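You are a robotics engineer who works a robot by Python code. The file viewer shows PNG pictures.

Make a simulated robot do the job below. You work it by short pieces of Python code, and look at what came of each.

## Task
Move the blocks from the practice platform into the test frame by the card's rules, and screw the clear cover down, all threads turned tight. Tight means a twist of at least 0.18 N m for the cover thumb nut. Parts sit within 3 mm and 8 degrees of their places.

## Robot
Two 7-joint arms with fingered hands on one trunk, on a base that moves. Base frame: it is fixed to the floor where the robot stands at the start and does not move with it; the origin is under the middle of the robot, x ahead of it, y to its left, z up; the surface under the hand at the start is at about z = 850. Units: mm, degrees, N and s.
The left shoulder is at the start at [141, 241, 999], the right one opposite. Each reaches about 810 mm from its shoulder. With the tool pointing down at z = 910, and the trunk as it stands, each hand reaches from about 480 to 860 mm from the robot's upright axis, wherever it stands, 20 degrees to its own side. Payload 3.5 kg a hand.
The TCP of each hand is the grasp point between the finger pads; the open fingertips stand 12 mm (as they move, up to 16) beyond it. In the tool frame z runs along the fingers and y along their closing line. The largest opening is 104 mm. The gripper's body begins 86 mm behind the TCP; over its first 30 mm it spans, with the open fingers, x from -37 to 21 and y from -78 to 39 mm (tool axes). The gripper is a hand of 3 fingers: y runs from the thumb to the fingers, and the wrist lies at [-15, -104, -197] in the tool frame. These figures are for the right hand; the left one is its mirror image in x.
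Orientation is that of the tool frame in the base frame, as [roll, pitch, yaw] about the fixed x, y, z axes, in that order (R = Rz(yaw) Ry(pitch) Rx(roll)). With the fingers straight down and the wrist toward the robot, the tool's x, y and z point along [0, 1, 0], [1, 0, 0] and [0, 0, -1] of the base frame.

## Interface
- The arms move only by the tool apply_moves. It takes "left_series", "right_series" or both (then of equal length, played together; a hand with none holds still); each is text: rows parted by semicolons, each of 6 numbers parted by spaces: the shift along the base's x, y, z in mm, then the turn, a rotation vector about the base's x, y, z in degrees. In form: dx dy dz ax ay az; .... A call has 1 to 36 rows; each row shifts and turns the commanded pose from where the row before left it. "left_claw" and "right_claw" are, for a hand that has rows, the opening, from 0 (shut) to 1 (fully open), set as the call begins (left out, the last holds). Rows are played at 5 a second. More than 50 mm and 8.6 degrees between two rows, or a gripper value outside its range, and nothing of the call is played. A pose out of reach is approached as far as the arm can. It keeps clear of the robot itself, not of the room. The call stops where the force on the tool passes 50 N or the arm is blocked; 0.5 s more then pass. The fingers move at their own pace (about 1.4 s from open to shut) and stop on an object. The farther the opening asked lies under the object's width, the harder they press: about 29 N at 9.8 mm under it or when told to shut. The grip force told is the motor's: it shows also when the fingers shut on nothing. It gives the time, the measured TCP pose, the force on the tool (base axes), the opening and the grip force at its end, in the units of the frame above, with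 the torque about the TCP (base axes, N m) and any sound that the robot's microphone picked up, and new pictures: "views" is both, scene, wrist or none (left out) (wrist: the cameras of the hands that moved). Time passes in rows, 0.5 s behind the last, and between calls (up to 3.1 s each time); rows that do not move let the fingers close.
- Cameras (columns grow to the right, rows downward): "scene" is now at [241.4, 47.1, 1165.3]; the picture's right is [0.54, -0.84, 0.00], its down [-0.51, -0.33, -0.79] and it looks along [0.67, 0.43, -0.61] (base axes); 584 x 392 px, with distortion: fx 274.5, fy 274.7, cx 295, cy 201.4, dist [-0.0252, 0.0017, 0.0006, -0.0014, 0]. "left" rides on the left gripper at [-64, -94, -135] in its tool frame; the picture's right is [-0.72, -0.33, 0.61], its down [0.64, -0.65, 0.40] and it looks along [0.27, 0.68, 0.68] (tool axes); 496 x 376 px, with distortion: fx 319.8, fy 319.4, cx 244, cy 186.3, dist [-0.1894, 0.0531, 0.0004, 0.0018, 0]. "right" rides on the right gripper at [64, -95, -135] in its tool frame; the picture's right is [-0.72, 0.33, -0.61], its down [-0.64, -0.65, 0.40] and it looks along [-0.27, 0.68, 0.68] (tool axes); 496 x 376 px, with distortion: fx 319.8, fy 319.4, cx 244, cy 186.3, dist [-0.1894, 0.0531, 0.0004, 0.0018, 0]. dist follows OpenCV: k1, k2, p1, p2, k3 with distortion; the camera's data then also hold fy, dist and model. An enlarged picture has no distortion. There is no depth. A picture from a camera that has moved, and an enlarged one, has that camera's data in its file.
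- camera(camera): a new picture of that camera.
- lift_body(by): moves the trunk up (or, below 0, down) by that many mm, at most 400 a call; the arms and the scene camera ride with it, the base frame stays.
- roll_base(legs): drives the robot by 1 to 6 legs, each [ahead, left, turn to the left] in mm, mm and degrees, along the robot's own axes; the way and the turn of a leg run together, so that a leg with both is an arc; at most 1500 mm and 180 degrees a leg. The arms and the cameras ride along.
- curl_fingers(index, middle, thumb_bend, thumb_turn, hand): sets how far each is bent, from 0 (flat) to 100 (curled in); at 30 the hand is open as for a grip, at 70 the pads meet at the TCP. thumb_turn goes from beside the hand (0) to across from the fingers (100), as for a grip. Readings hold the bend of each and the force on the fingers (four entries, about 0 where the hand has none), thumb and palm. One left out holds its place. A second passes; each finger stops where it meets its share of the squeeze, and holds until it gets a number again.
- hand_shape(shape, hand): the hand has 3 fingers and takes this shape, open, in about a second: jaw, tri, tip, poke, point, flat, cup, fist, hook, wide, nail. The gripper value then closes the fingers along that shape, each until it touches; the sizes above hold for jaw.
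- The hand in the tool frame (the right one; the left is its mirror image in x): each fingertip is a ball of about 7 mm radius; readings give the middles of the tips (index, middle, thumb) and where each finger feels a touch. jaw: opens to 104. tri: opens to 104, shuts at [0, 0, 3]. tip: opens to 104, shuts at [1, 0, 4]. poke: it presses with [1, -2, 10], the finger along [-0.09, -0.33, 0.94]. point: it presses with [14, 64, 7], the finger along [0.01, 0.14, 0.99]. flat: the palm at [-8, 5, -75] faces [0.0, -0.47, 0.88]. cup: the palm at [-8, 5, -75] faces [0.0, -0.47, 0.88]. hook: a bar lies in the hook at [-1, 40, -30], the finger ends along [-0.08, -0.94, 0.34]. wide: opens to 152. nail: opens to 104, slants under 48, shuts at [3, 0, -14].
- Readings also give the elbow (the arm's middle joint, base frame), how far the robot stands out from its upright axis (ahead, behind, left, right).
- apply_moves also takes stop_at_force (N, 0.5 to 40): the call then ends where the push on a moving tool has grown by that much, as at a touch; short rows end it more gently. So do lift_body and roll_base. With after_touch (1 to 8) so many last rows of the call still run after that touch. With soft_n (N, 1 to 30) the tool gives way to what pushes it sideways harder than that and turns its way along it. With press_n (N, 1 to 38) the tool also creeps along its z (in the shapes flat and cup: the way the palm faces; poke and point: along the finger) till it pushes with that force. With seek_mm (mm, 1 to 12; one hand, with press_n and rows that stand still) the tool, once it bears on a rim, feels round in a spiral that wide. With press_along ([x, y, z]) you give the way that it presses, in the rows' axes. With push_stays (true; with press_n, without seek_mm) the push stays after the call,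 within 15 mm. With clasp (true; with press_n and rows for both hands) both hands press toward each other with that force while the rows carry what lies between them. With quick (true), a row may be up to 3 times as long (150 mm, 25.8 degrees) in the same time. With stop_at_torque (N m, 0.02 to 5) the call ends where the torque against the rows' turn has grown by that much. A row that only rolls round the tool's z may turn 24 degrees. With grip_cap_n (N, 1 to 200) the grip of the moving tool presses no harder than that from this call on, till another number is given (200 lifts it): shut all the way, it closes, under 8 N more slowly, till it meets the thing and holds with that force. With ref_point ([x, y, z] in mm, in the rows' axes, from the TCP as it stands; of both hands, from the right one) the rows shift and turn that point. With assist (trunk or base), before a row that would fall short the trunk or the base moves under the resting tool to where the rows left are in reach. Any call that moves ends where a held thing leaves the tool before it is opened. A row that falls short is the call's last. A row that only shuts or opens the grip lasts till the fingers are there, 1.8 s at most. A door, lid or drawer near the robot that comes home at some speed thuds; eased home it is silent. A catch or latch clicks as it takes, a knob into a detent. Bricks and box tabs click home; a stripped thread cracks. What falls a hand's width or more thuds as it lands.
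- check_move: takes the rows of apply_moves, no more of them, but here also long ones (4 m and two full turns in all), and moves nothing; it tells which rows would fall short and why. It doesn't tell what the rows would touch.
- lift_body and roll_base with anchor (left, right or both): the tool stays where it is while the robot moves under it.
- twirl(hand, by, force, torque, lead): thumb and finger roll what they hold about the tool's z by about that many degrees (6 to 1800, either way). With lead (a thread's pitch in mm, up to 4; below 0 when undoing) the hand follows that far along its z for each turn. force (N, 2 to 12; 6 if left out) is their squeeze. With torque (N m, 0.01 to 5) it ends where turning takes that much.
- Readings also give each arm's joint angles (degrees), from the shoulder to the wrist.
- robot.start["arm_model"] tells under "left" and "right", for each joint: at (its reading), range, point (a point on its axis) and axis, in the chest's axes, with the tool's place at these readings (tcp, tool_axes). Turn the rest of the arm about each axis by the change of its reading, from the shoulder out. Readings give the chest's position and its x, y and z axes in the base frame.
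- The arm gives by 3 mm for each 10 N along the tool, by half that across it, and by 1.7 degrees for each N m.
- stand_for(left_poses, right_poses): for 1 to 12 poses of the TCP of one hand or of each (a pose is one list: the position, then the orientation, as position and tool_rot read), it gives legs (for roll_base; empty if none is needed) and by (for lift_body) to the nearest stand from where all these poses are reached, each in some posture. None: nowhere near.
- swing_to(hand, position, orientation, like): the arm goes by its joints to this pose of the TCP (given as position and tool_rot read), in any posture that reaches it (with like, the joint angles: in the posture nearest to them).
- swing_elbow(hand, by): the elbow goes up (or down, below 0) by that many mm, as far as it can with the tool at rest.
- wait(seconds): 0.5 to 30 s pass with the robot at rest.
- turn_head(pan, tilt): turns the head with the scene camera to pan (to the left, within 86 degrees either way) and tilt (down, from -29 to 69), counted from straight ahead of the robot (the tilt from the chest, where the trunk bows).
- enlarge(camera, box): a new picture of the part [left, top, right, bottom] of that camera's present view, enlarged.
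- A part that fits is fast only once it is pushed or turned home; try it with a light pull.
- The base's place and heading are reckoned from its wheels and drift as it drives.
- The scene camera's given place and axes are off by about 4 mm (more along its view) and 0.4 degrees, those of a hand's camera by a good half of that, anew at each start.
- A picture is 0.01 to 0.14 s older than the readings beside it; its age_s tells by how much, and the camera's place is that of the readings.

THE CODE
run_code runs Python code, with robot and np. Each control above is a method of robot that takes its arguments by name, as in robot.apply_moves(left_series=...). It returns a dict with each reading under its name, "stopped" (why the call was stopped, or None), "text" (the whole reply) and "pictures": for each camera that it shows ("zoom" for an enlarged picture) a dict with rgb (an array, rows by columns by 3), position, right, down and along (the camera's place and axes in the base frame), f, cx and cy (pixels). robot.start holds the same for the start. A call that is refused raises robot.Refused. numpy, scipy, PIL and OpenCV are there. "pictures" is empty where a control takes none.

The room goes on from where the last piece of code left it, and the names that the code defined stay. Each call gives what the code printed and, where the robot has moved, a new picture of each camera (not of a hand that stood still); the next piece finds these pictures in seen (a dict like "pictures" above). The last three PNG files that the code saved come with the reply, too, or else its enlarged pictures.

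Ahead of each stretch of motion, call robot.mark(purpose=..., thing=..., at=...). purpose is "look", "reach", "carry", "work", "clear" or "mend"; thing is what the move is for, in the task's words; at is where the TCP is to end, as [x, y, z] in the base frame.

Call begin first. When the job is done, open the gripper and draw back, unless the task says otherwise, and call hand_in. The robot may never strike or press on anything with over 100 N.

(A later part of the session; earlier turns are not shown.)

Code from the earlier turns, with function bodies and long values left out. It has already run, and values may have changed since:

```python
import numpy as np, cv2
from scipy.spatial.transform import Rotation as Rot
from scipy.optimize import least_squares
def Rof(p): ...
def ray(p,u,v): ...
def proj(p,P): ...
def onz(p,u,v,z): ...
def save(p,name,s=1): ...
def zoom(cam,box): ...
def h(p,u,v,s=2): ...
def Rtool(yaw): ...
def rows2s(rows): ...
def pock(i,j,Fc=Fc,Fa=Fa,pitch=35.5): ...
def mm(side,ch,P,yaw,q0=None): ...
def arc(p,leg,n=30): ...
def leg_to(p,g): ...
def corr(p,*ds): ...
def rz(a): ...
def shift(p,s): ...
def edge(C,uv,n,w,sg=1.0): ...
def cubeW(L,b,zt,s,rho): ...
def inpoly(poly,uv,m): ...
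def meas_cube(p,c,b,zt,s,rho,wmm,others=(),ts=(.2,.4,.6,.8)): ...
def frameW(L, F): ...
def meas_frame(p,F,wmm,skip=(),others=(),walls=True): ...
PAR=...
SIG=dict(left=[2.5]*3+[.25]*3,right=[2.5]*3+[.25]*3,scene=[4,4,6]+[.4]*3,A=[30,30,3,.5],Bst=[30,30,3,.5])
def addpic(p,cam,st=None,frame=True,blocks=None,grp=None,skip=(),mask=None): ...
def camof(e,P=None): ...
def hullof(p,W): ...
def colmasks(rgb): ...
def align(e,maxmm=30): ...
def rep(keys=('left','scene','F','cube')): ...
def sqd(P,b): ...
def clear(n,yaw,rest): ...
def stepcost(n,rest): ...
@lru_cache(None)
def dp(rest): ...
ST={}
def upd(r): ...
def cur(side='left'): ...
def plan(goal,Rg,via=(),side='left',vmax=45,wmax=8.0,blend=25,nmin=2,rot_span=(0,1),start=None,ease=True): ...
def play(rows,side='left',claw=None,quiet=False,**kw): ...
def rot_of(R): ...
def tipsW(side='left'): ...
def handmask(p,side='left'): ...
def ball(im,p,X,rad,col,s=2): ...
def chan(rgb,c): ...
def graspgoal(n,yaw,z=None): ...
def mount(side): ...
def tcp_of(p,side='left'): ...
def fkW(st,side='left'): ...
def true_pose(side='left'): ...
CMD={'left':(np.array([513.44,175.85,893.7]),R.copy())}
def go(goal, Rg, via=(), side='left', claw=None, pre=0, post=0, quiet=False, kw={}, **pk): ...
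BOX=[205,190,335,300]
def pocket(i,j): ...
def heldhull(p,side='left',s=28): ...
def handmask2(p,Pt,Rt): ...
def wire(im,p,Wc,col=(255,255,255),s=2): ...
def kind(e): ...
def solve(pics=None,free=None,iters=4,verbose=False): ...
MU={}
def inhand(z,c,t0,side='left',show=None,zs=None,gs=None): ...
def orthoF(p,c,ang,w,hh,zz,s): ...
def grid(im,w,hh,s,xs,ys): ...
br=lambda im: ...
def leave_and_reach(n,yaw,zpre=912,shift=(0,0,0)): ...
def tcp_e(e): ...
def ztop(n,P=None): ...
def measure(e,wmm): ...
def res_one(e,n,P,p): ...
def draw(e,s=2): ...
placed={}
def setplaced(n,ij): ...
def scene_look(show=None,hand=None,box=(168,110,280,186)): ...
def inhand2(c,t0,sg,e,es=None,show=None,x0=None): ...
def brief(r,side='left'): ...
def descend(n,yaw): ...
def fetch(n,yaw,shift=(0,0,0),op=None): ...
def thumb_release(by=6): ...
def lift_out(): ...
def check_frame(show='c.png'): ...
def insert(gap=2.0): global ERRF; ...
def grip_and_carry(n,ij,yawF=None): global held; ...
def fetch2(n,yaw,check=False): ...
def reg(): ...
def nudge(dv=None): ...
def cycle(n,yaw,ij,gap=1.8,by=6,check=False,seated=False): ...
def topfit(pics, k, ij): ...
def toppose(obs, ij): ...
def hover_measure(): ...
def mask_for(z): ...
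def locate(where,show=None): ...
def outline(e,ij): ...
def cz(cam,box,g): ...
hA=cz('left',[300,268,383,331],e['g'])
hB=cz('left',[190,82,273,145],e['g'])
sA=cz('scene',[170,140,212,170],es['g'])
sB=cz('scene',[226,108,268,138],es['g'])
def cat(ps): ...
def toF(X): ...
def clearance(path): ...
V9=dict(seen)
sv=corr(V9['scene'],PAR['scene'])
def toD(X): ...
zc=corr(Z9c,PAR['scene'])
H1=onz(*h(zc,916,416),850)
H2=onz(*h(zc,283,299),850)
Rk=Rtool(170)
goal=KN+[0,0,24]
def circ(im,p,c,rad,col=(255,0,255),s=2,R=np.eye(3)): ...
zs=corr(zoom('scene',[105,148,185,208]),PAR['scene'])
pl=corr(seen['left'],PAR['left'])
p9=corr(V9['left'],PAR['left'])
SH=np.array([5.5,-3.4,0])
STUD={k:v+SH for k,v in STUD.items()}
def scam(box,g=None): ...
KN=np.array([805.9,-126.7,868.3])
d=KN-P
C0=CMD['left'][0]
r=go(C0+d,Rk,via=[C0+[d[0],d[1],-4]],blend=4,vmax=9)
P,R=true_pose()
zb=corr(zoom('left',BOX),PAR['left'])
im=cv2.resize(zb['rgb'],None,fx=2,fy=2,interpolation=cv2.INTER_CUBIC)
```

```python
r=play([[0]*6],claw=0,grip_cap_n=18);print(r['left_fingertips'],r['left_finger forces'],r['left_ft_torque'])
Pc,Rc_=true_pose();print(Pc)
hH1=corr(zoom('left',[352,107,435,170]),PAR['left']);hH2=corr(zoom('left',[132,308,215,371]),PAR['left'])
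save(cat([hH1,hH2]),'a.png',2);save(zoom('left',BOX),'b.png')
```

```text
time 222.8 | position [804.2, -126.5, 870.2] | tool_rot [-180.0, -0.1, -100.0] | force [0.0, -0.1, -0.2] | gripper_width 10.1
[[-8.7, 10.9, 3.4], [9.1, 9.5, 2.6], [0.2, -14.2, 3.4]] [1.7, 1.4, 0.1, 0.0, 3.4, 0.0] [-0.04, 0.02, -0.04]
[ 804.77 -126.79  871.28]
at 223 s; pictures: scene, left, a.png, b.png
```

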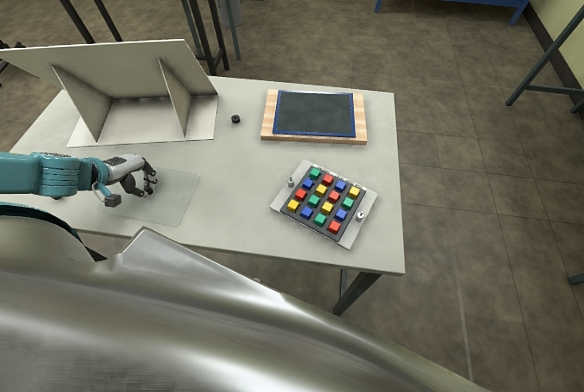

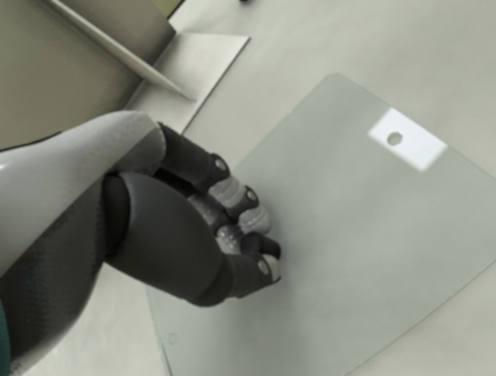

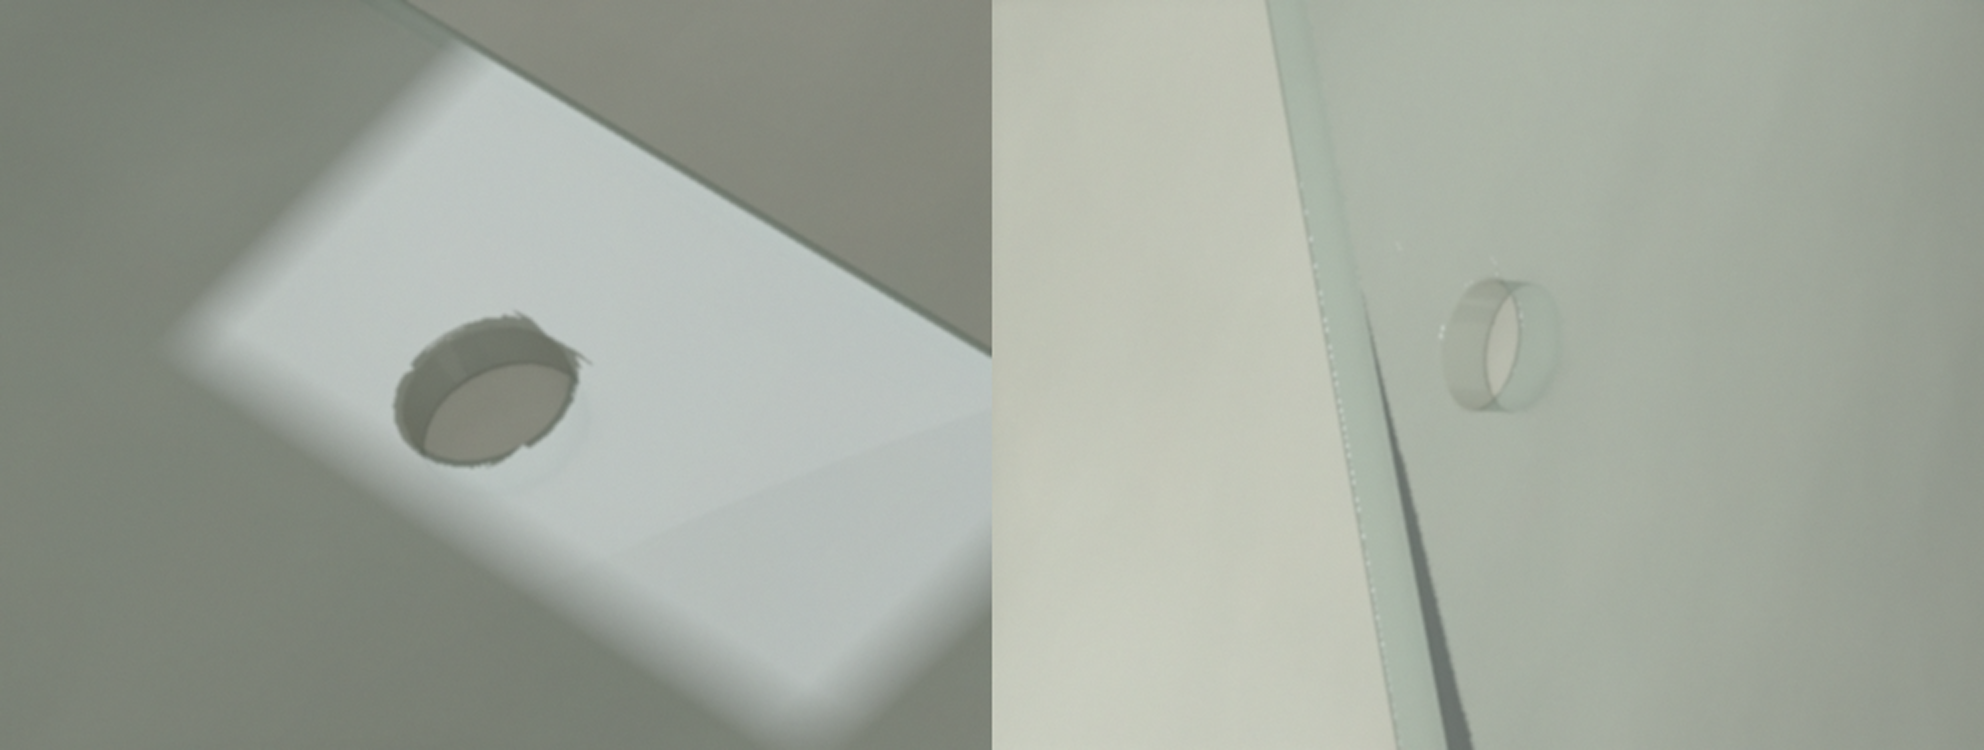

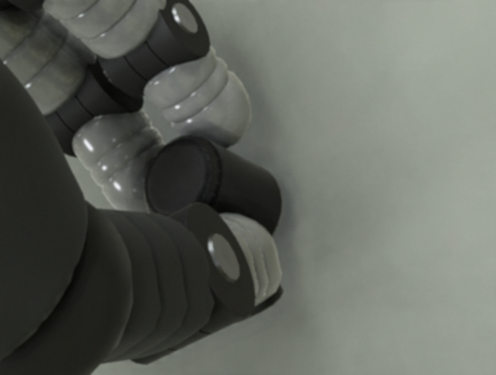

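```python
print(ST['left_finger_force'],ST['left_bend'],ST['left_touch'])
def holes(p1,uv1,p2,uv2):
    # plane height (tool frame) fixed by the 188 mm spacing, plate square to the tool z
    P,R=tcp_of(corr(p1,-PAR['left']));best=None
    for zt in np.arange(10,24,.05):
        X=[]
        for p,uv in((p1,uv1),(p2,uv2)):
            o=R.T@(p['position']-P);w=R.T@ray(*h(p,*uv));X.append(o+w*(zt-o[2])/w[2])
        er=abs(np.linalg.norm(X[0]-X[1])-188)
        if best is None or er<best[0]: best=(er,X)
    return best[1]
X1,X2=holes(hH1,(487,390),hH2,(489.5,345));print(X1,X2,(X1+X2)/2,np.degrees(np.arctan2(*(X2-X1)[1::-1])))
for p,uv in((hH1,(487,390)),(hH2,(489.5,345))): print(Rc_.T@(onz(*h(p,*uv),854)-Pc))
r=upd(robot.wait(seconds=0.5));print(r['left_finger_force'],r['left_finger forces'],r['left_fingertips'],r['left_force'])
```

```text
9.2 [67.0, 68.0, 65.0, 100.0] [[-6.1, 5.7, 3.9], [5.4, 4.8, 2.2], [-1.0, -8.3, 3.4]]
[-94.18   6.88  16.7 ] [93.37 -6.21 16.7 ] [-0.41  0.33 16.7 ] -3.9900153199094777
[-94.25   7.06  16.98]
[94.29 -5.68 17.58]
13.2 [6.5, 4.3, 0.0, 0.0, 9.8, 0.0] [[-7.1, 10.7, 4.0], [10.9, 7.8, 2.5], [0.0, -12.4, 1.6]] [0.3, 0.6, 0.5]
at 223 s; pictures: scene
```

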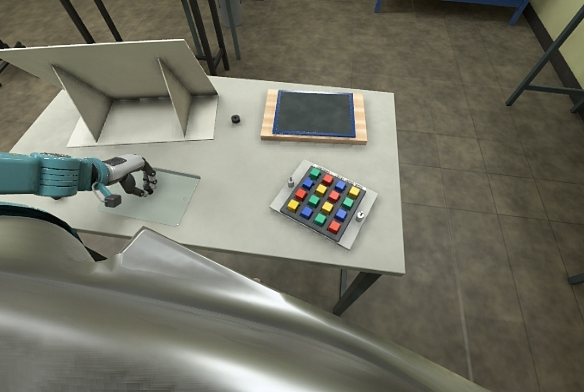

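```python
mid=(STUD['A']+STUD['B'])/2;axs=np.degrees(np.arctan2(*(STUD['A']-STUD['B'])[1::-1]))
yawC=axs+180-90-3.99;Rcv=Rtool(yawC);goal=np.r_[mid[:2],930]-Rcv@np.array([-.4,.3,0])
print(yawC,goal)
robot.mark(purpose='carry',thing='clear cover onto the studs',at=[round(float(goal[0]),1),round(float(goal[1]),1),902.])
C0=CMD['left'][0]
rows=plan(goal,Rcv,via=[np.r_[C0[:2],958],np.r_[goal[:2],958]],start=(C0+[0,0,9],CMD['left'][1]),blend=32,vmax=33,rot_span=(.15,.88))
rows=np.vstack([[[0,0,3,0,0,0],[0,0,6,0,0,0]],rows]);print(len(rows),robot.check_move(left_series=rows2s(rows))['text'].split('\n')[0])
r=play(rows);CMD['left']=(goal,Rcv);print(r['left_finger_force'],r['left_finger forces'],r['left_fingertips'],r['left_joint angles'],r['left_ft_torque'])
```

```text
150.67560927583344 [796.23 312.2  930.  ]
20 every row is in reach
time 227.8 | position [794.7, 310.0, 929.9] | tool_rot [179.8, -0.2, -119.3] | force [-1.4, -0.5, -2.4] | gripper_width 7.4
17.8 [11.8, 8.6, 0.0, 0.0, 14.6, 0.0] [[-8.6, 10.9, 3.6], [10.0, 7.7, 2.9], [0.4, -12.2, 1.2]] [66.7, 38.9, -94.9, 117.4, 23.8, -72.1, 81.2] [0.04, 0.0, -0.01]
at 228 s; pictures: scene, left
```

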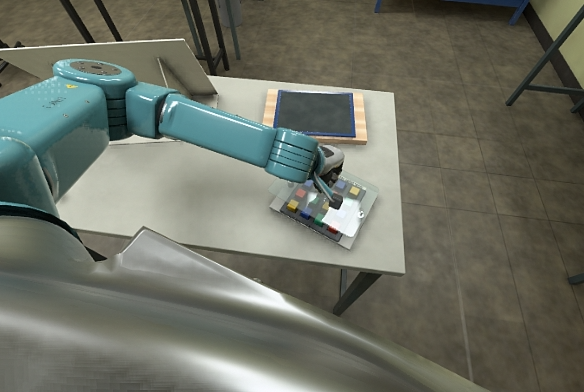

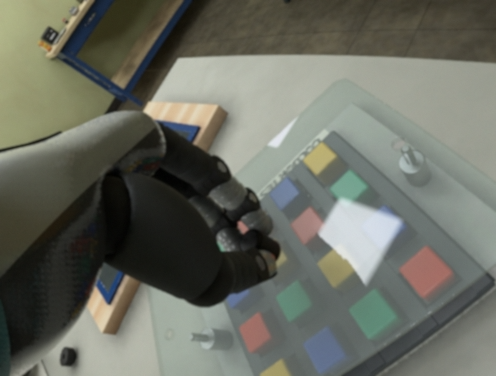

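```python
def cover_views():
    global hA,hB,sA,sB,Pq,Rq
    hA=corr(zoom('left',[360,118,443,181]),PAR['left']);hB=corr(zoom('left',[148,305,231,368]),PAR['left'])
    sA=scam([340,196,382,224]);sB=scam([268,162,310,190]);Pq,Rq=true_pose()
    enh=lambda a:np.clip((a.astype(float)-a.mean())*2.2+140,0,255).astype(np.uint8)
    save(np.concatenate([enh(hA['rgb']),enh(hB['rgb'])],1),'a.png',2);save(np.concatenate([enh(sA['rgb']),enh(sB['rgb'])],1),'b.png',2)
cover_views();save(zoom('left',[130,60,496,376]),'c.png',2);print(Pq,rot_of(Rq))
```

```text
[795.79 310.49 929.94] [179.82639689788735, -0.04535176760006499, -119.2257634296066]
at 228 s; pictures: a.png, c.png
```

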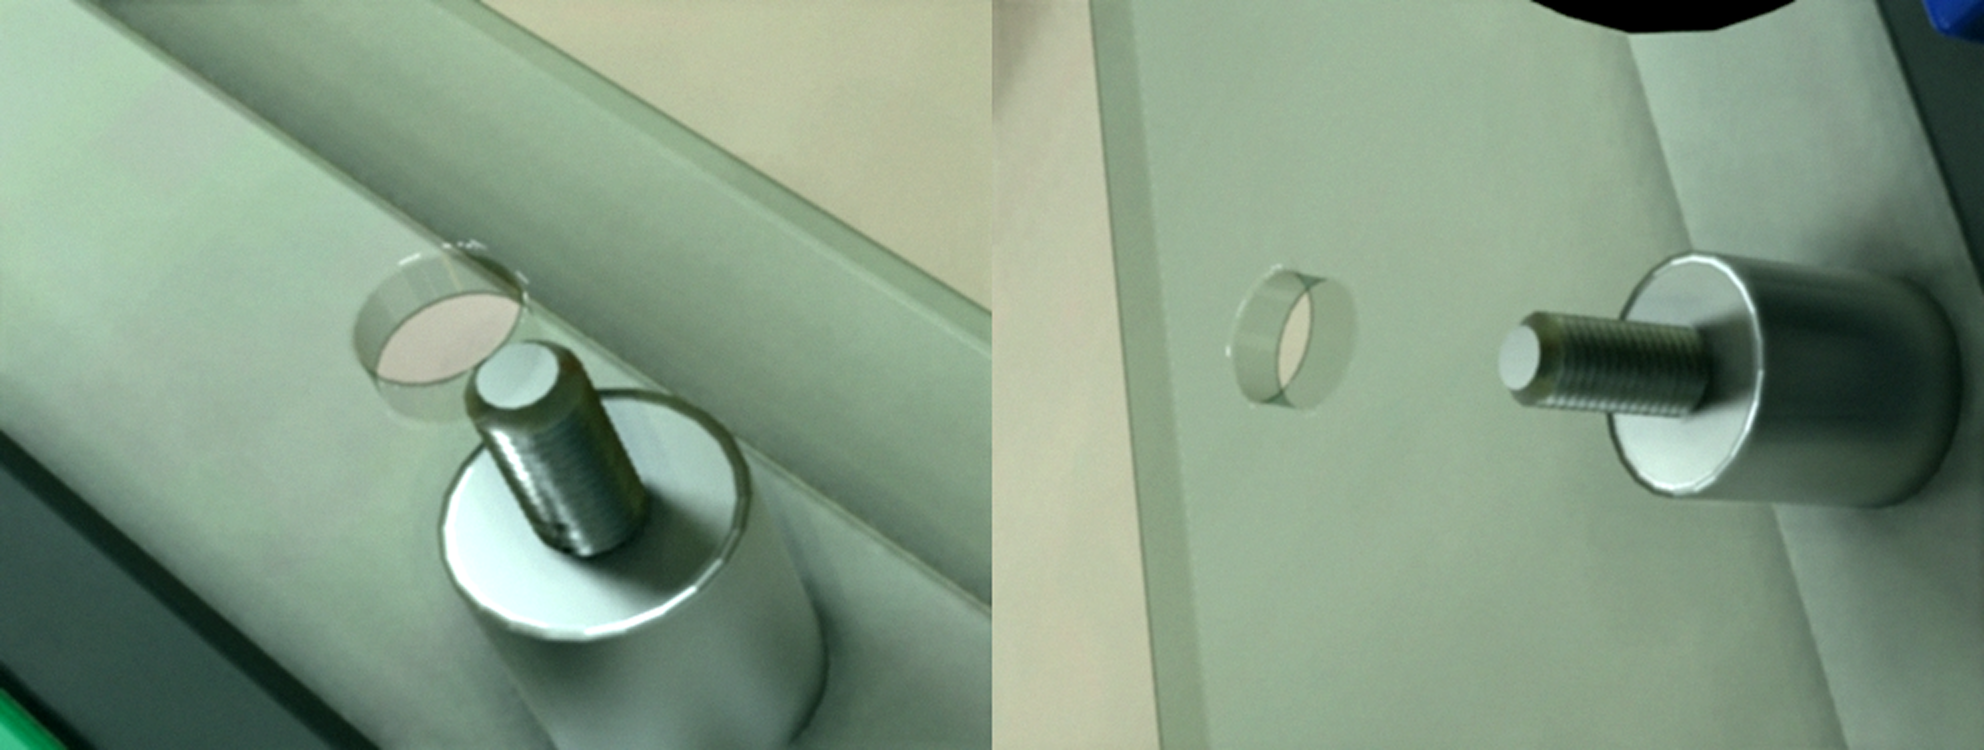

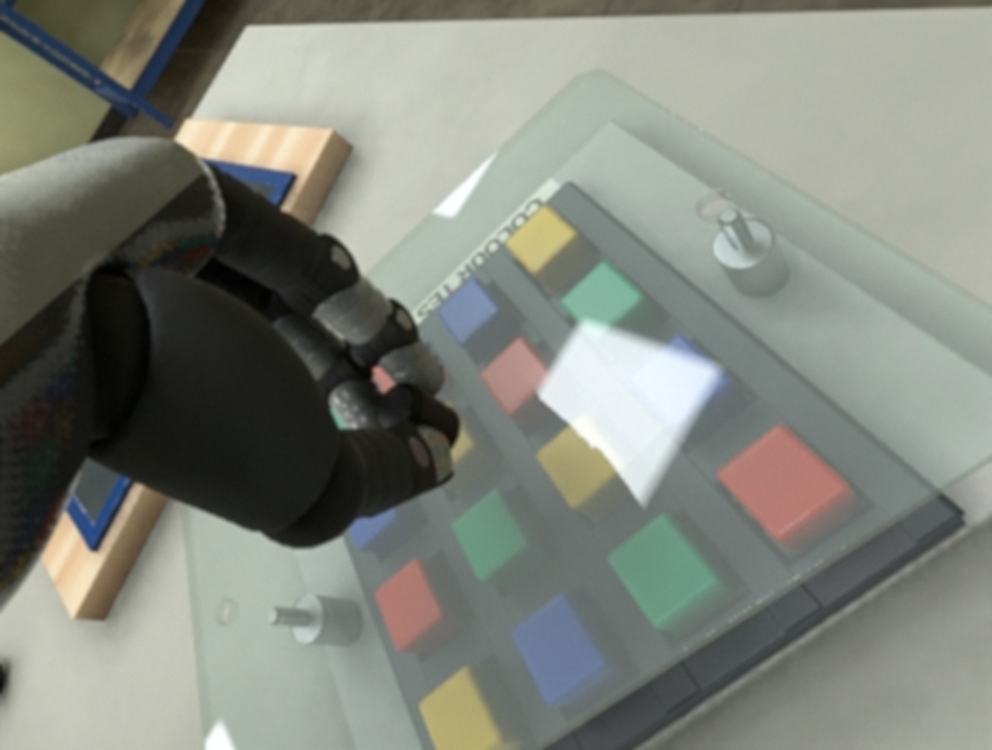

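```python
enh=lambda a,g=2.2:np.clip((a.astype(float)-a.mean())*g+140,0,255).astype(np.uint8)
sF=scam([262,160,392,250]);save(enh(sF['rgb'],1.6),'a.png',2);save(enh(sA['rgb']),'b.png',2)
hK=corr(zoom('left',[305,55,388,118]),PAR['left']);hN=corr(zoom('left',[215,200,298,263]),PAR['left'])
save(np.concatenate([enh(hK['rgb']),br(hN['rgb'])],1),'c.png',2)
```

```text
at 228 s; pictures: a.png, b.png, c.png
```

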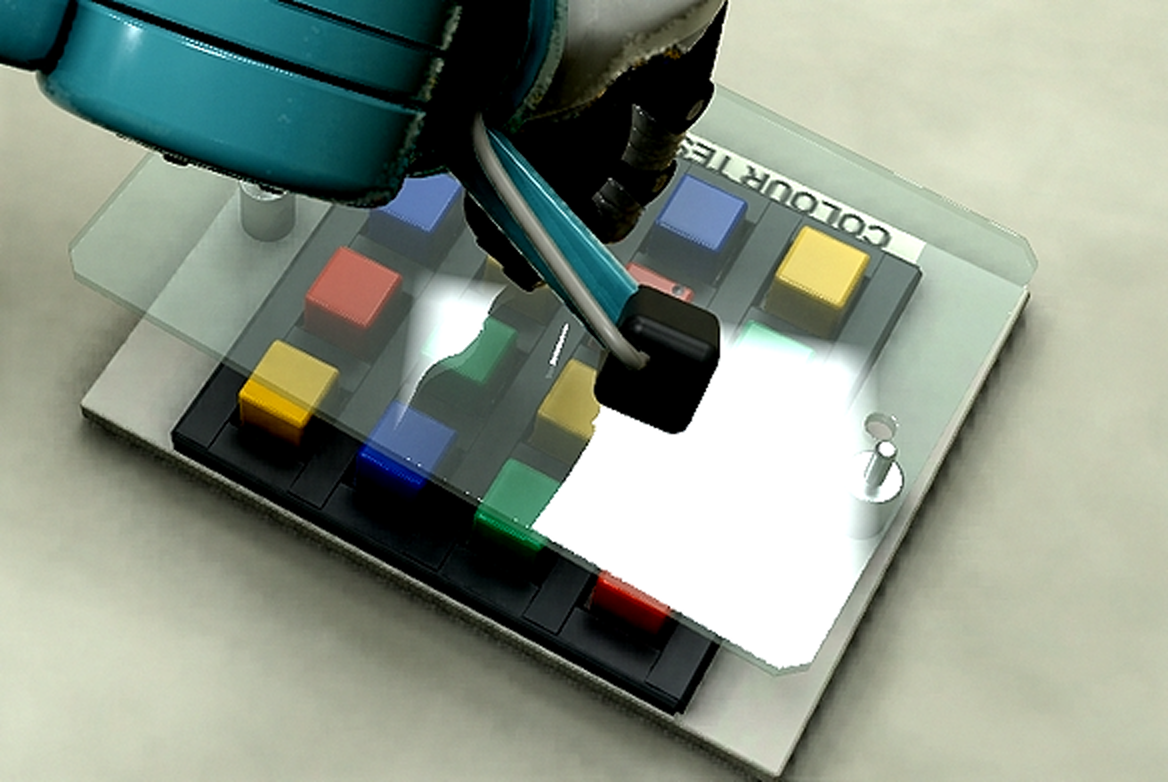

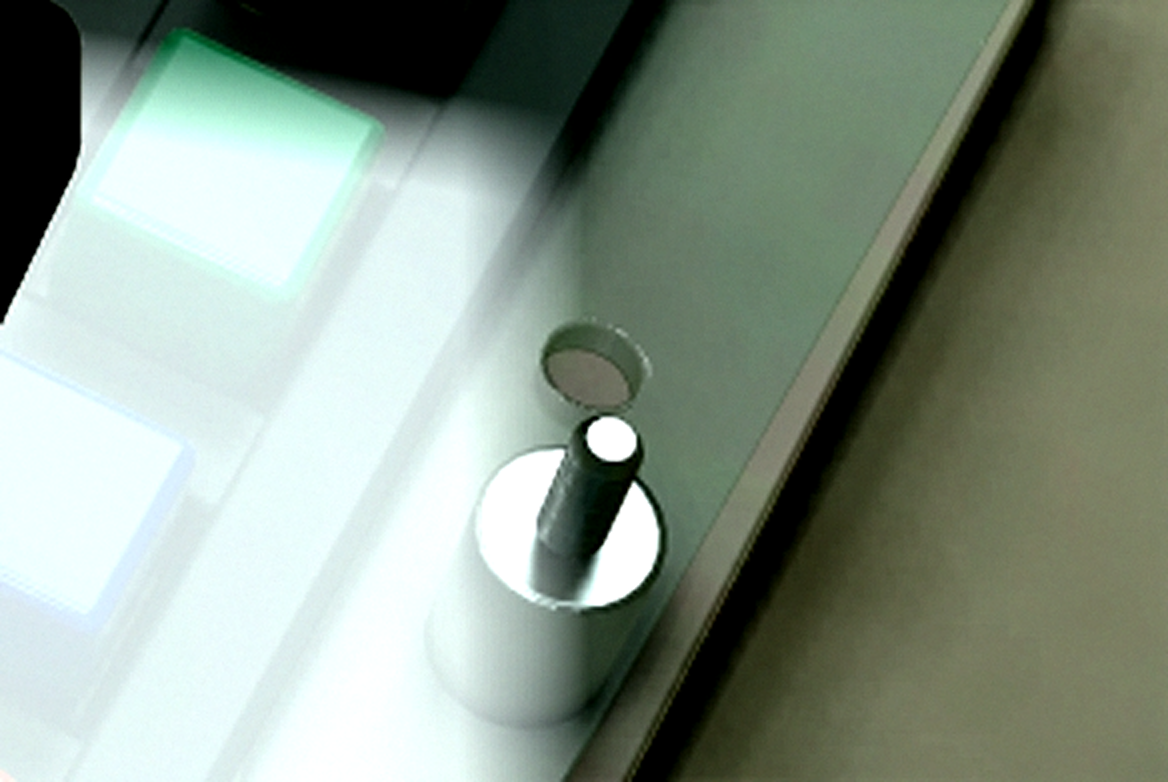

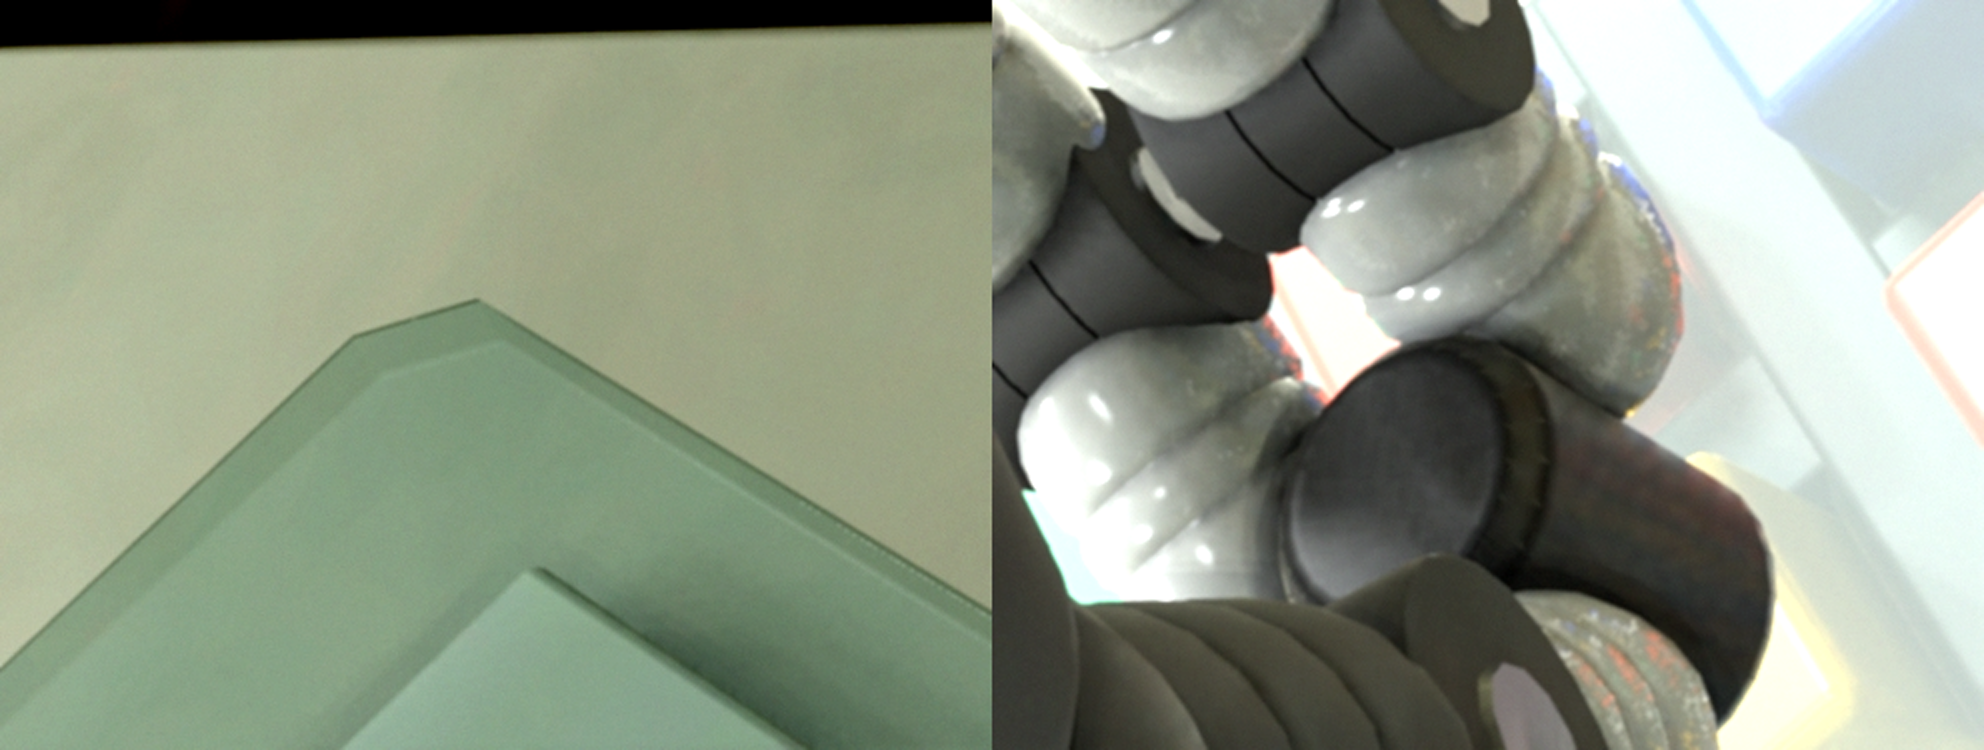

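```python
cc=(H1+H2)/2;Rcov=rz(83.67)
for uv in [(357,87),(384,76),(1044,190),(89,502),(97,523)]: print((Rcov.T@(onz(*h(zc,*uv),854)-cc))[:2],end=' ')
for uv in [(1060,218),(860,657),(828,672),(105,530),(393,84),(365,96)]: print((Rcov.T@(onz(*h(zc,*uv),850)-cc))[:2],end=' ')
print()
def pnp_blocks(cam,box,st=None,mask=None,show=None,sig=None):
    z=zoom(cam,box);e=addpic(z,cam,st,frame=False,blocks=list(placed.values()),skip=list(placed));SIG[e['g']]=sig or [2]*3+[.1]*3
    e['mask']=[mask_for(z)] if cam=='left' else (mask or [])
    for w in (3,1.5,.8):
        measure(e,w)
        if e['M']: sd=solve([e],free=[e['g']],iters=2)[e['g']]
    if show: save(draw(e),show)
    if e['M']: print(cam,'corr',Rof(z).T@PAR[e['g']][:3],PAR[e['g']][3:],sd[:3],e['n'],round(e['rms'],2))
    return e
eh=pnp_blocks('left',[200,120,480,376],show='a.png');es=pnp_blocks('scene',[262,160,392,250],'S',show='b.png')
```

```text
[-107.64   69.73] [-101.96   75.01] [102.21  75.37] [-107.33  -70.73] [-101.75  -76.  ] [108.04  69.55] [108.54 -70.42] [102.24 -76.03] [-102.17  -76.05] [-101.54   75.29] [-107.36   69.59] 
left corr [ 0.38 -1.84  0.34] [ 0.05 -0.    0.03] [0.35 0.33 0.21] 103 0.15
scene corr [-0.04 -0.28 -0.36] [ 0.03  0.02 -0.01] [0.92 0.96 0.74] 71 0.11
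at 228 s; pictures: a.png, b.png
```

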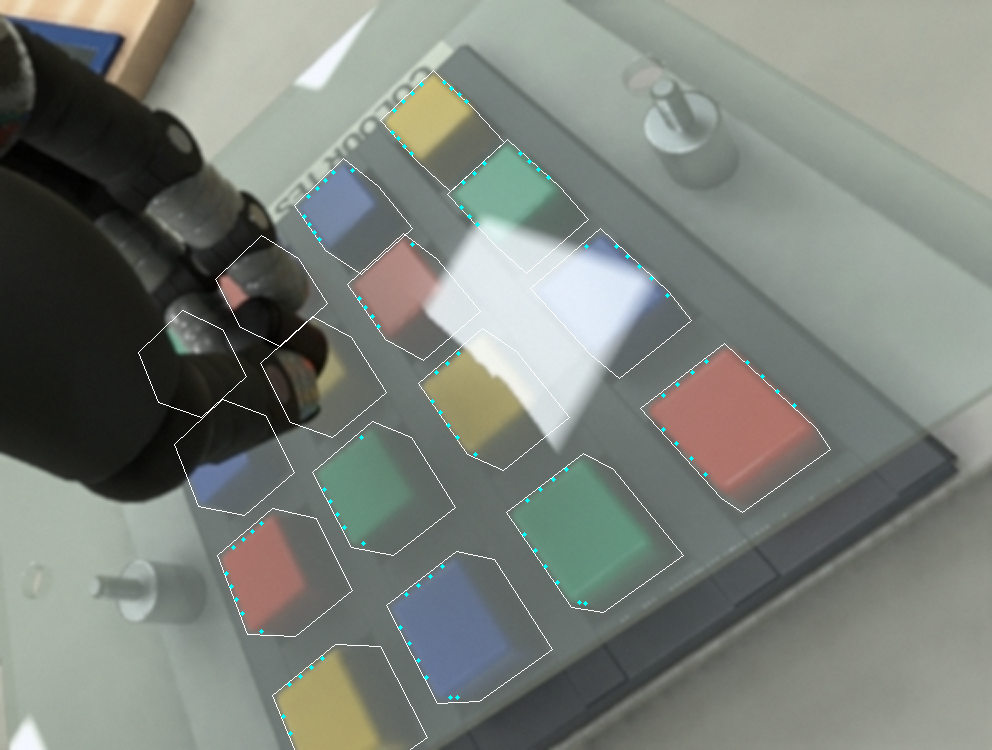

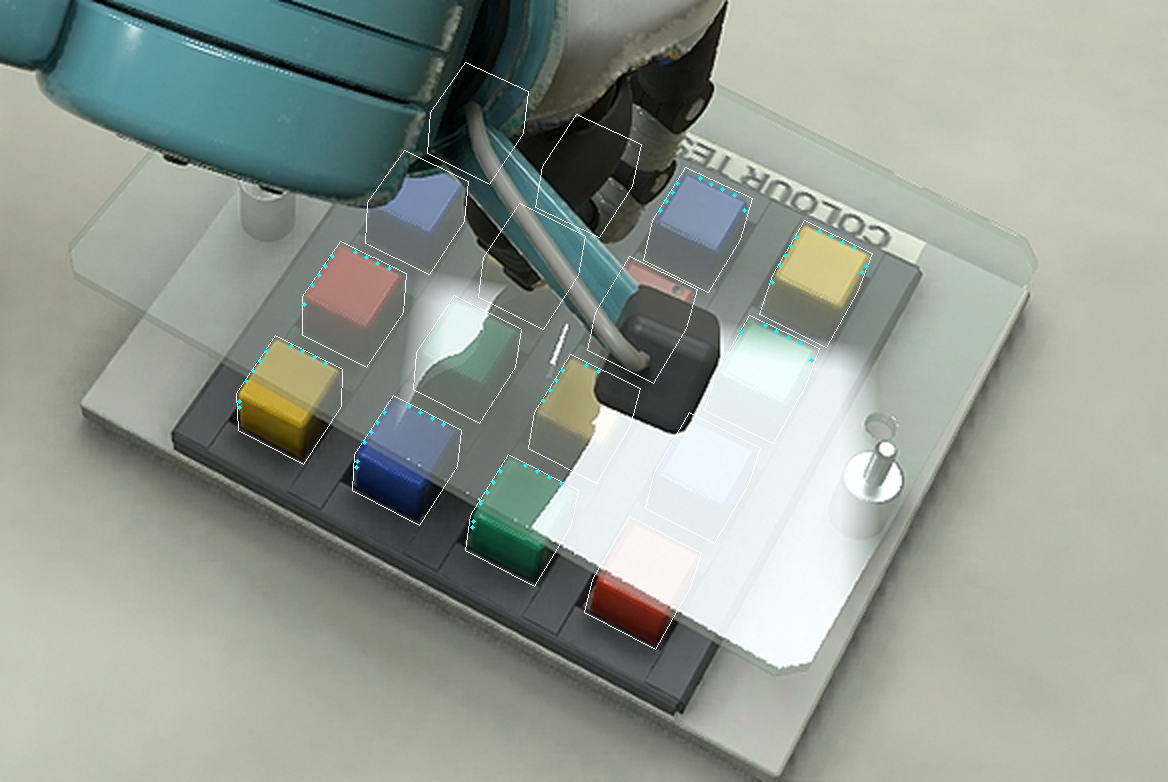

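```python
def coverfit(obs_h,obs_s,gh,gs,x0):
    def W(L,x): return np.array(L,float)@(Rot.from_rotvec(x[3:6],degrees=True).as_matrix()@rz(axs)).T+x[:3]
    def f(x):
        o=[]
        for obs,g,dc in((obs_h,gh,x[6:9]),(obs_s,gs,x[9:12])):
            for p,uv,kind_,L,w in obs:
                q=corr(p,g);q['position']=q['position']+dc;X=W(L,x) if kind_=='c' else np.array(L)
                o.append((proj(q,X)[0]-np.array(h(q,*uv)[1:]))/q['f']*((X-q['position'])@q['along'])/w)
        return np.r_[np.concatenate(o),x[6:9]/.4,x[9:12]/.8]
    s=least_squares(f,np.r_[x0,0,0,0,np.zeros(6)]);x=s.x;C=np.linalg.inv(s.jac.T@s.jac)
    print('res',s.fun[:-6].round(1));print('pose',x[:6],'sd',np.sqrt(np.diag(C))[:6],'cam',x[6:])
    for k,u in(('A',94),('B',-94)): print(k,'hole bottom - stud top',W([u,0,0],x)-STUD[k])
    return x
dn=np.array([0,0,15.5])
oh=[(hA,(450,338.5),'c',(94,0,2),.12),(hB,(304,340.5),'c',(-94,0,2),.12),(hK,(354,337),'c',(102,75.6,4),.4),(hK,(478,299),'c',(108,69.6,4),.4),(hN,(401,477),'c',(0,0,24),.6),
    (hA,(517,375),'w',STUD['A'],.15),(hB,(527,357),'w',STUD['B'],.15),(hA,(595,513),'w',STUD['A']-dn,.2),(hB,(692.5,374),'w',STUD['B']-dn,.2)]
os_=[(sA,(587.5,379),'c',(94,0,2),.2),(sA,(611,439),'w',STUD['A'],.2),(sA,(569,528),'w',STUD['A']-dn,.25),(sF,(69,246),'c',(-108,-69.6,4),.6),(sF,(76,277),'c',(-102,-75.6,0),.6),(sF,(1026,237),'c',(102,75.6,4),.6),(sF,(1039,266),'c',(108,69.6,4),.6),(sF,(778,674),'c',(102,-75.6,0),.6)]
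xc=coverfit(oh,os_,PAR[eh['g']],PAR[es['g']],np.r_[mid[:2],909]);Pq2,Rq2=tcp_e(eh);print(Pq2,CMD['left'][0],'tilt in frame axes (about hole axis, across)',rz(axs).T@xc[3:6])
```

```text
res [-0.3 -0.4 -0.2 -0.1  0.3  0.1  0.5  0.3  0.4  0.3  0.5  0.7  2.   0.8
 -1.8 -0.9 -0.9 -0.2  0.1 -0.5 -0.1 -0.   0.7 -0.6  0.1 -0.3 -0.3  1.5
 -0.   1.2 -0.5 -0.3 -1.1  1.1]
pose [795.42 309.28 909.22  -2.61  -2.6   -1.64] sd [0.16 0.16 0.26 0.15 0.29 0.11] cam [-0.22  0.02 -0.64  0.03 -0.23 -0.07]
A hole bottom - stud top [ 1.72 -4.65 10.75]
B hole bottom - stud top [-3.2  -2.18 14.68]
[796.09 308.77 930.33] [796.23 312.2  930.  ] tilt in frame axes (about hole axis, across) [-3.47  1.25 -1.64]
at 228 s; pictures: none, as the robot has not moved
```

```python
def cover_move(xc,Pt,zbot,via_frac=None,kw={},vmax=4):
    Rcor=Rot.from_rotvec(-xc[3:6],degrees=True).as_matrix();Pn=np.r_[mid[:2],zbot]+Rcor@(Pt-xc[:3]);C0,Rc=CMD['left'];d=Pn-Pt;print('d',d)
    via=[C0+[d[0],d[1],d[2]*via_frac]] if via_frac else []
    return go(C0+d,Rcor@Rc,via=via,blend=1,vmax=vmax,wmax=1.6,rot_span=(0,.5 if via_frac else 1),kw=kw)
r=cover_move(xc,Pq2,900.8)
cover_views();save(enh(sA['rgb'],1.6),'b.png',2)
hK=corr(zoom('left',[305,55,388,118]),PAR['left']);sF=scam([262,160,392,250]);save(enh(sF['rgb'],1.6),'c.png',2)
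eh=pnp_blocks('left',[200,120,480,376]);es=pnp_blocks('scene',[262,160,392,250],'S');print(ST['left_finger forces'])
```

```text
d [ 1.72  2.49 -8.51]
time 229.3 | position [797.2, 313.7, 921.4] | tool_rot [176.7, 1.0, -117.7] | force [0.2, 0.5, -3.0] | gripper_width 5.9
left corr [ 0.54 -0.63 -0.49] [ 0.07 -0.03 -0.03] [0.34 0.3  0.22] 85 0.16
scene corr [-0.04 -0.39 -0.31] [ 0.02  0.03 -0.  ] [0.96 0.97 1.15] 46 0.11
[12.6, 11.0, 0.1, 0.0, 14.4, 0.0]
at 229 s; pictures: scene, left, a.png, b.png, c.png
```

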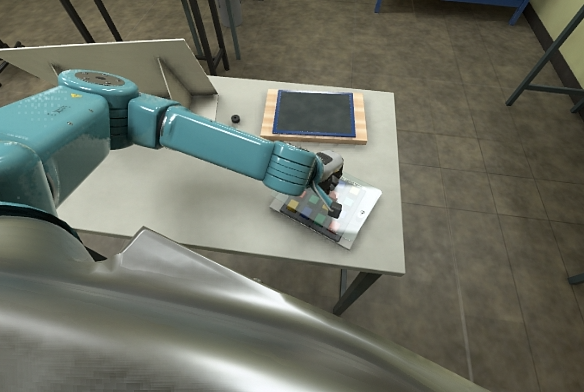

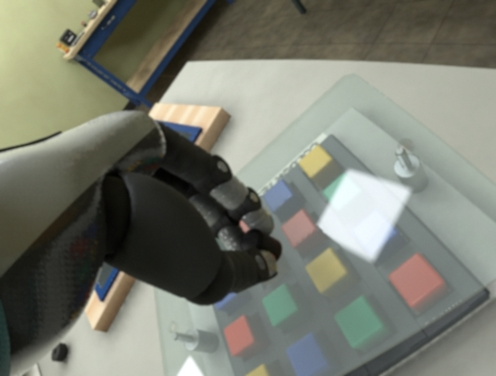

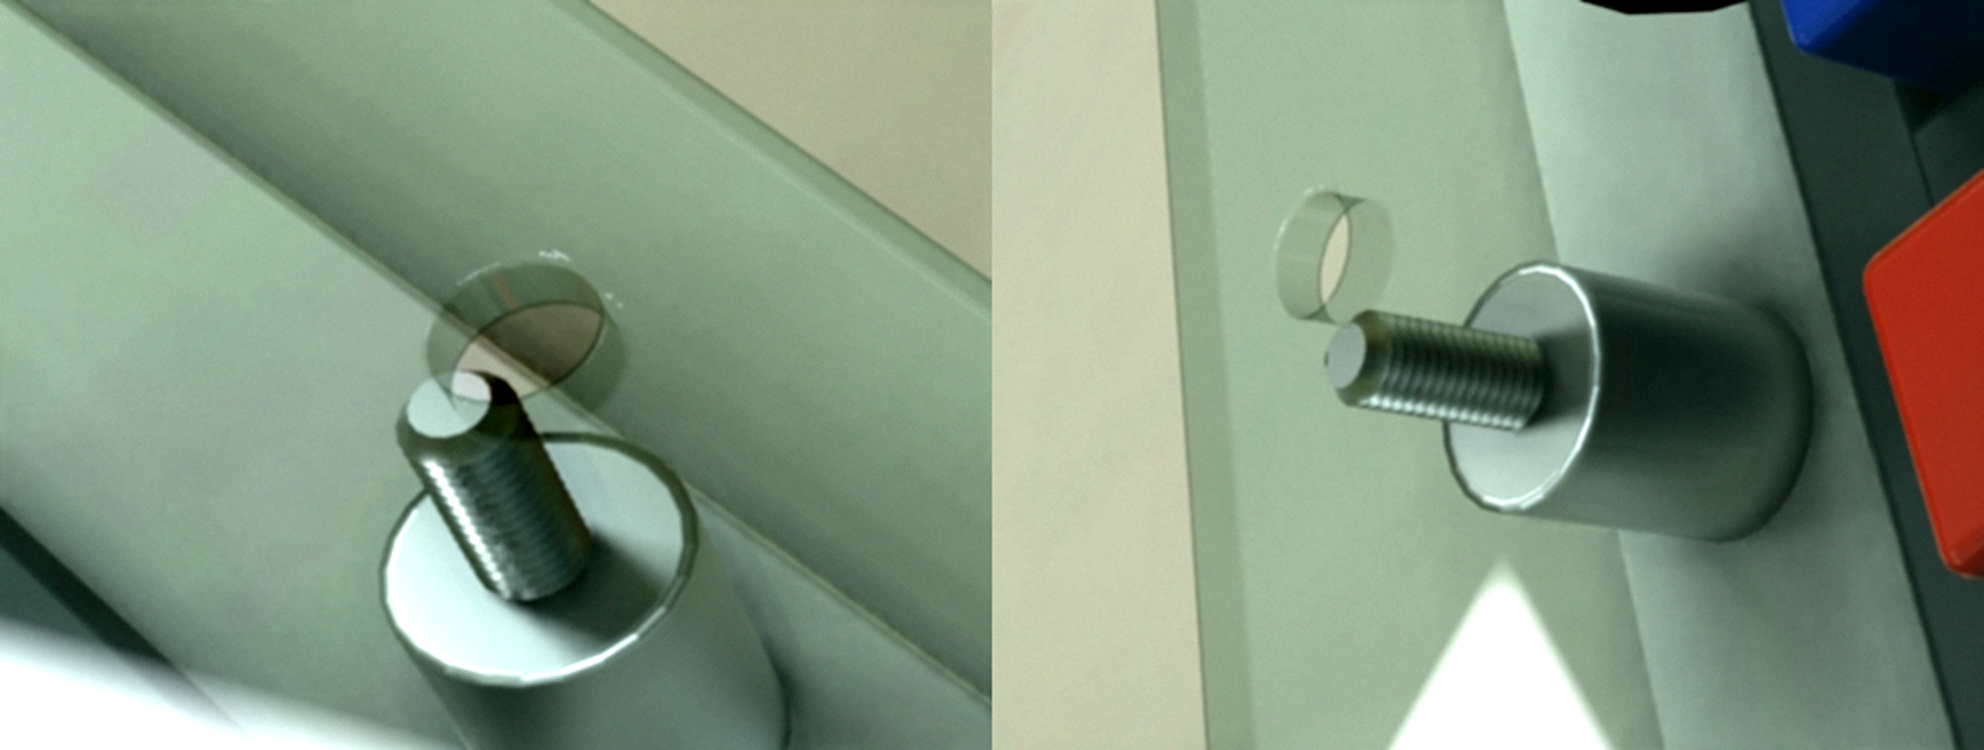

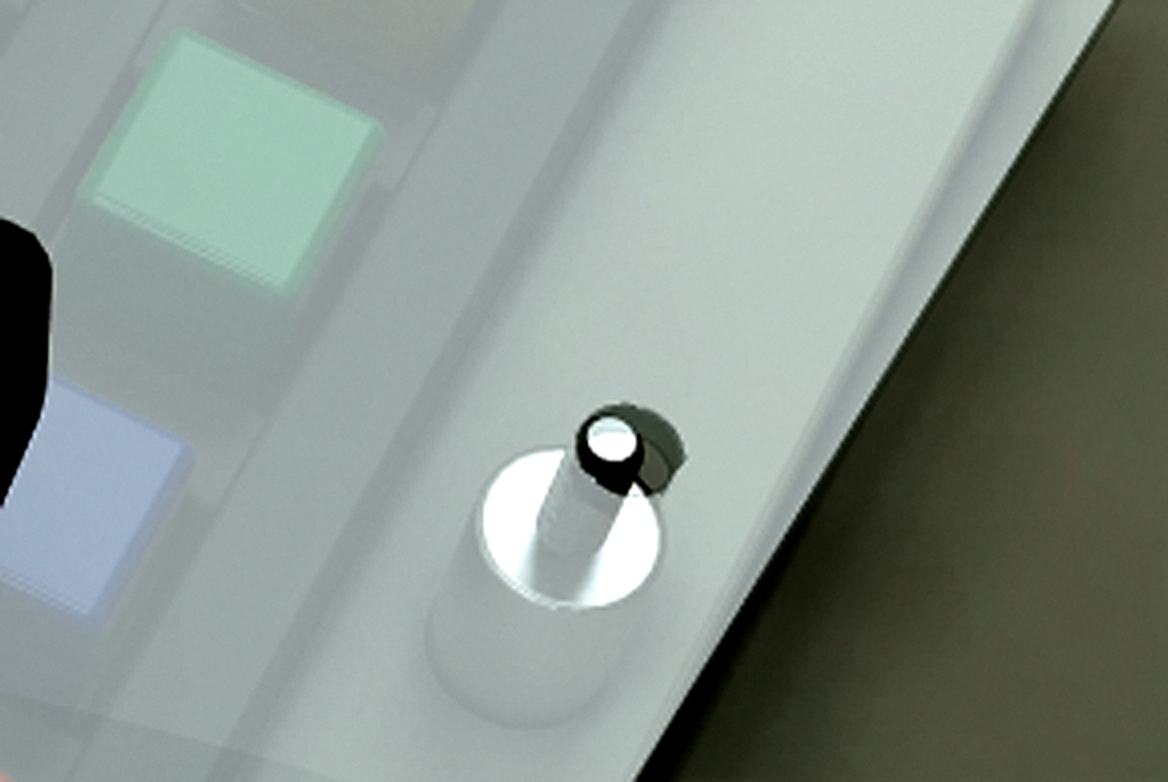

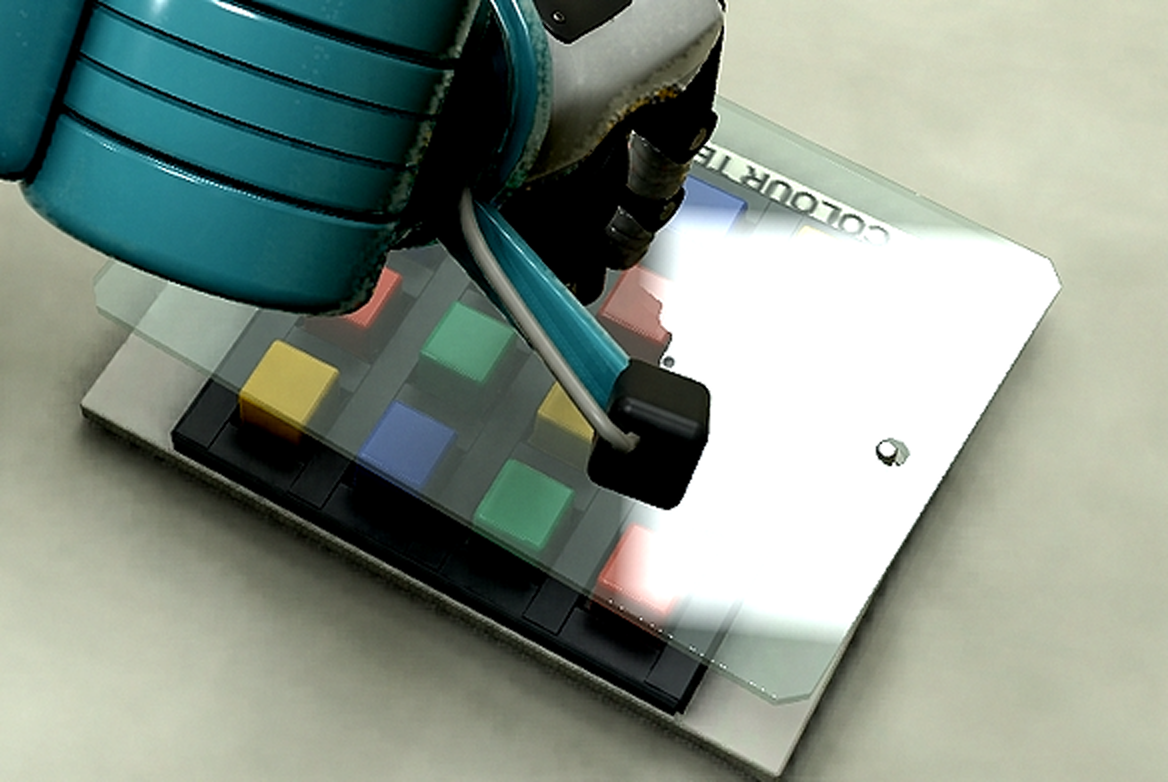

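```python
print(ST['left_fingertips'],ST['left_finger_force'],ST['left_touch'],ST['left_ft_torque'])
oh=[(hA,(527.5,354.5),'c',(94,0,2),.12),(hB,(342.5,254.5),'c',(-94,0,2),.12),
    (hA,(448,404),'w',STUD['A'],.15),(hB,(354,355),'w',STUD['B'],.15),(hA,(540,559),'w',STUD['A']-dn,.2),(hB,(530,386.5),'w',STUD['B']-dn,.2)]
os_=[(sA,(631,450),'c',(94,0,4),.2),(sA,(611,439),'w',STUD['A'],.2),(sA,(569,528),'w',STUD['A']-dn,.25),(sF,(95,283),'c',(-108,-69.6,4),.6),(sF,(99,310),'c',(-102,-75.6,0),.6),(sF,(1047,257),'c',(102,75.6,4),.6),(sF,(1061,286),'c',(108,69.6,4),.6),(sF,(776,703),'c',(102,-75.6,0),.6)]
xc=coverfit(oh,os_,PAR[eh['g']],PAR[es['g']],np.r_[mid[:2],901]);Pq2,Rq2=tcp_e(eh);print(Pq2,CMD['left'][0],'tilt in frame axes (about hole axis, across)',rz(axs).T@xc[3:6])
hN2=corr(zoom('left',[215,200,298,263]),PAR['left']);save(np.concatenate([br(hN['rgb']),br(hN2['rgb'])],1),'c.png',2)
```

```text
[[-10.0, 9.2, 3.5], [8.7, 7.8, 2.8], [0.3, -12.7, 3.3]] 18.7 [[-6.7, 6.5, 3.8], [5.1, 4.9, 6.0], [-1.5, -7.3, 2.7]] [-0.04, -0.04, -0.01]
res [-0.5 -0.2 -0.   0.   0.9  0.1  2.   1.3 -2.  -1.8 -0.7  0.3 -0.2  0.
 -0.5 -0.3  0.4 -0.9 -0.5 -1.5  0.4  1.7  1.   1.4 -0.3  0.1  0.1  1.4]
pose [797.41 314.82 899.55   1.35  -0.7   -3.43] sd [0.2  0.19 0.35 0.29 0.38 0.16] cam [ 0.    0.   -0.29  0.12 -0.15 -0.02]
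A hole bottom - stud top [ 6.25 -0.47  5.54]
B hole bottom - stud top [-3.74  4.71  0.56]
[798.5  312.05 921.04] [797.95 314.69 921.49] tilt in frame axes (about hole axis, across) [-0.06 -1.52 -3.43]
at 229 s; pictures: c.png
```

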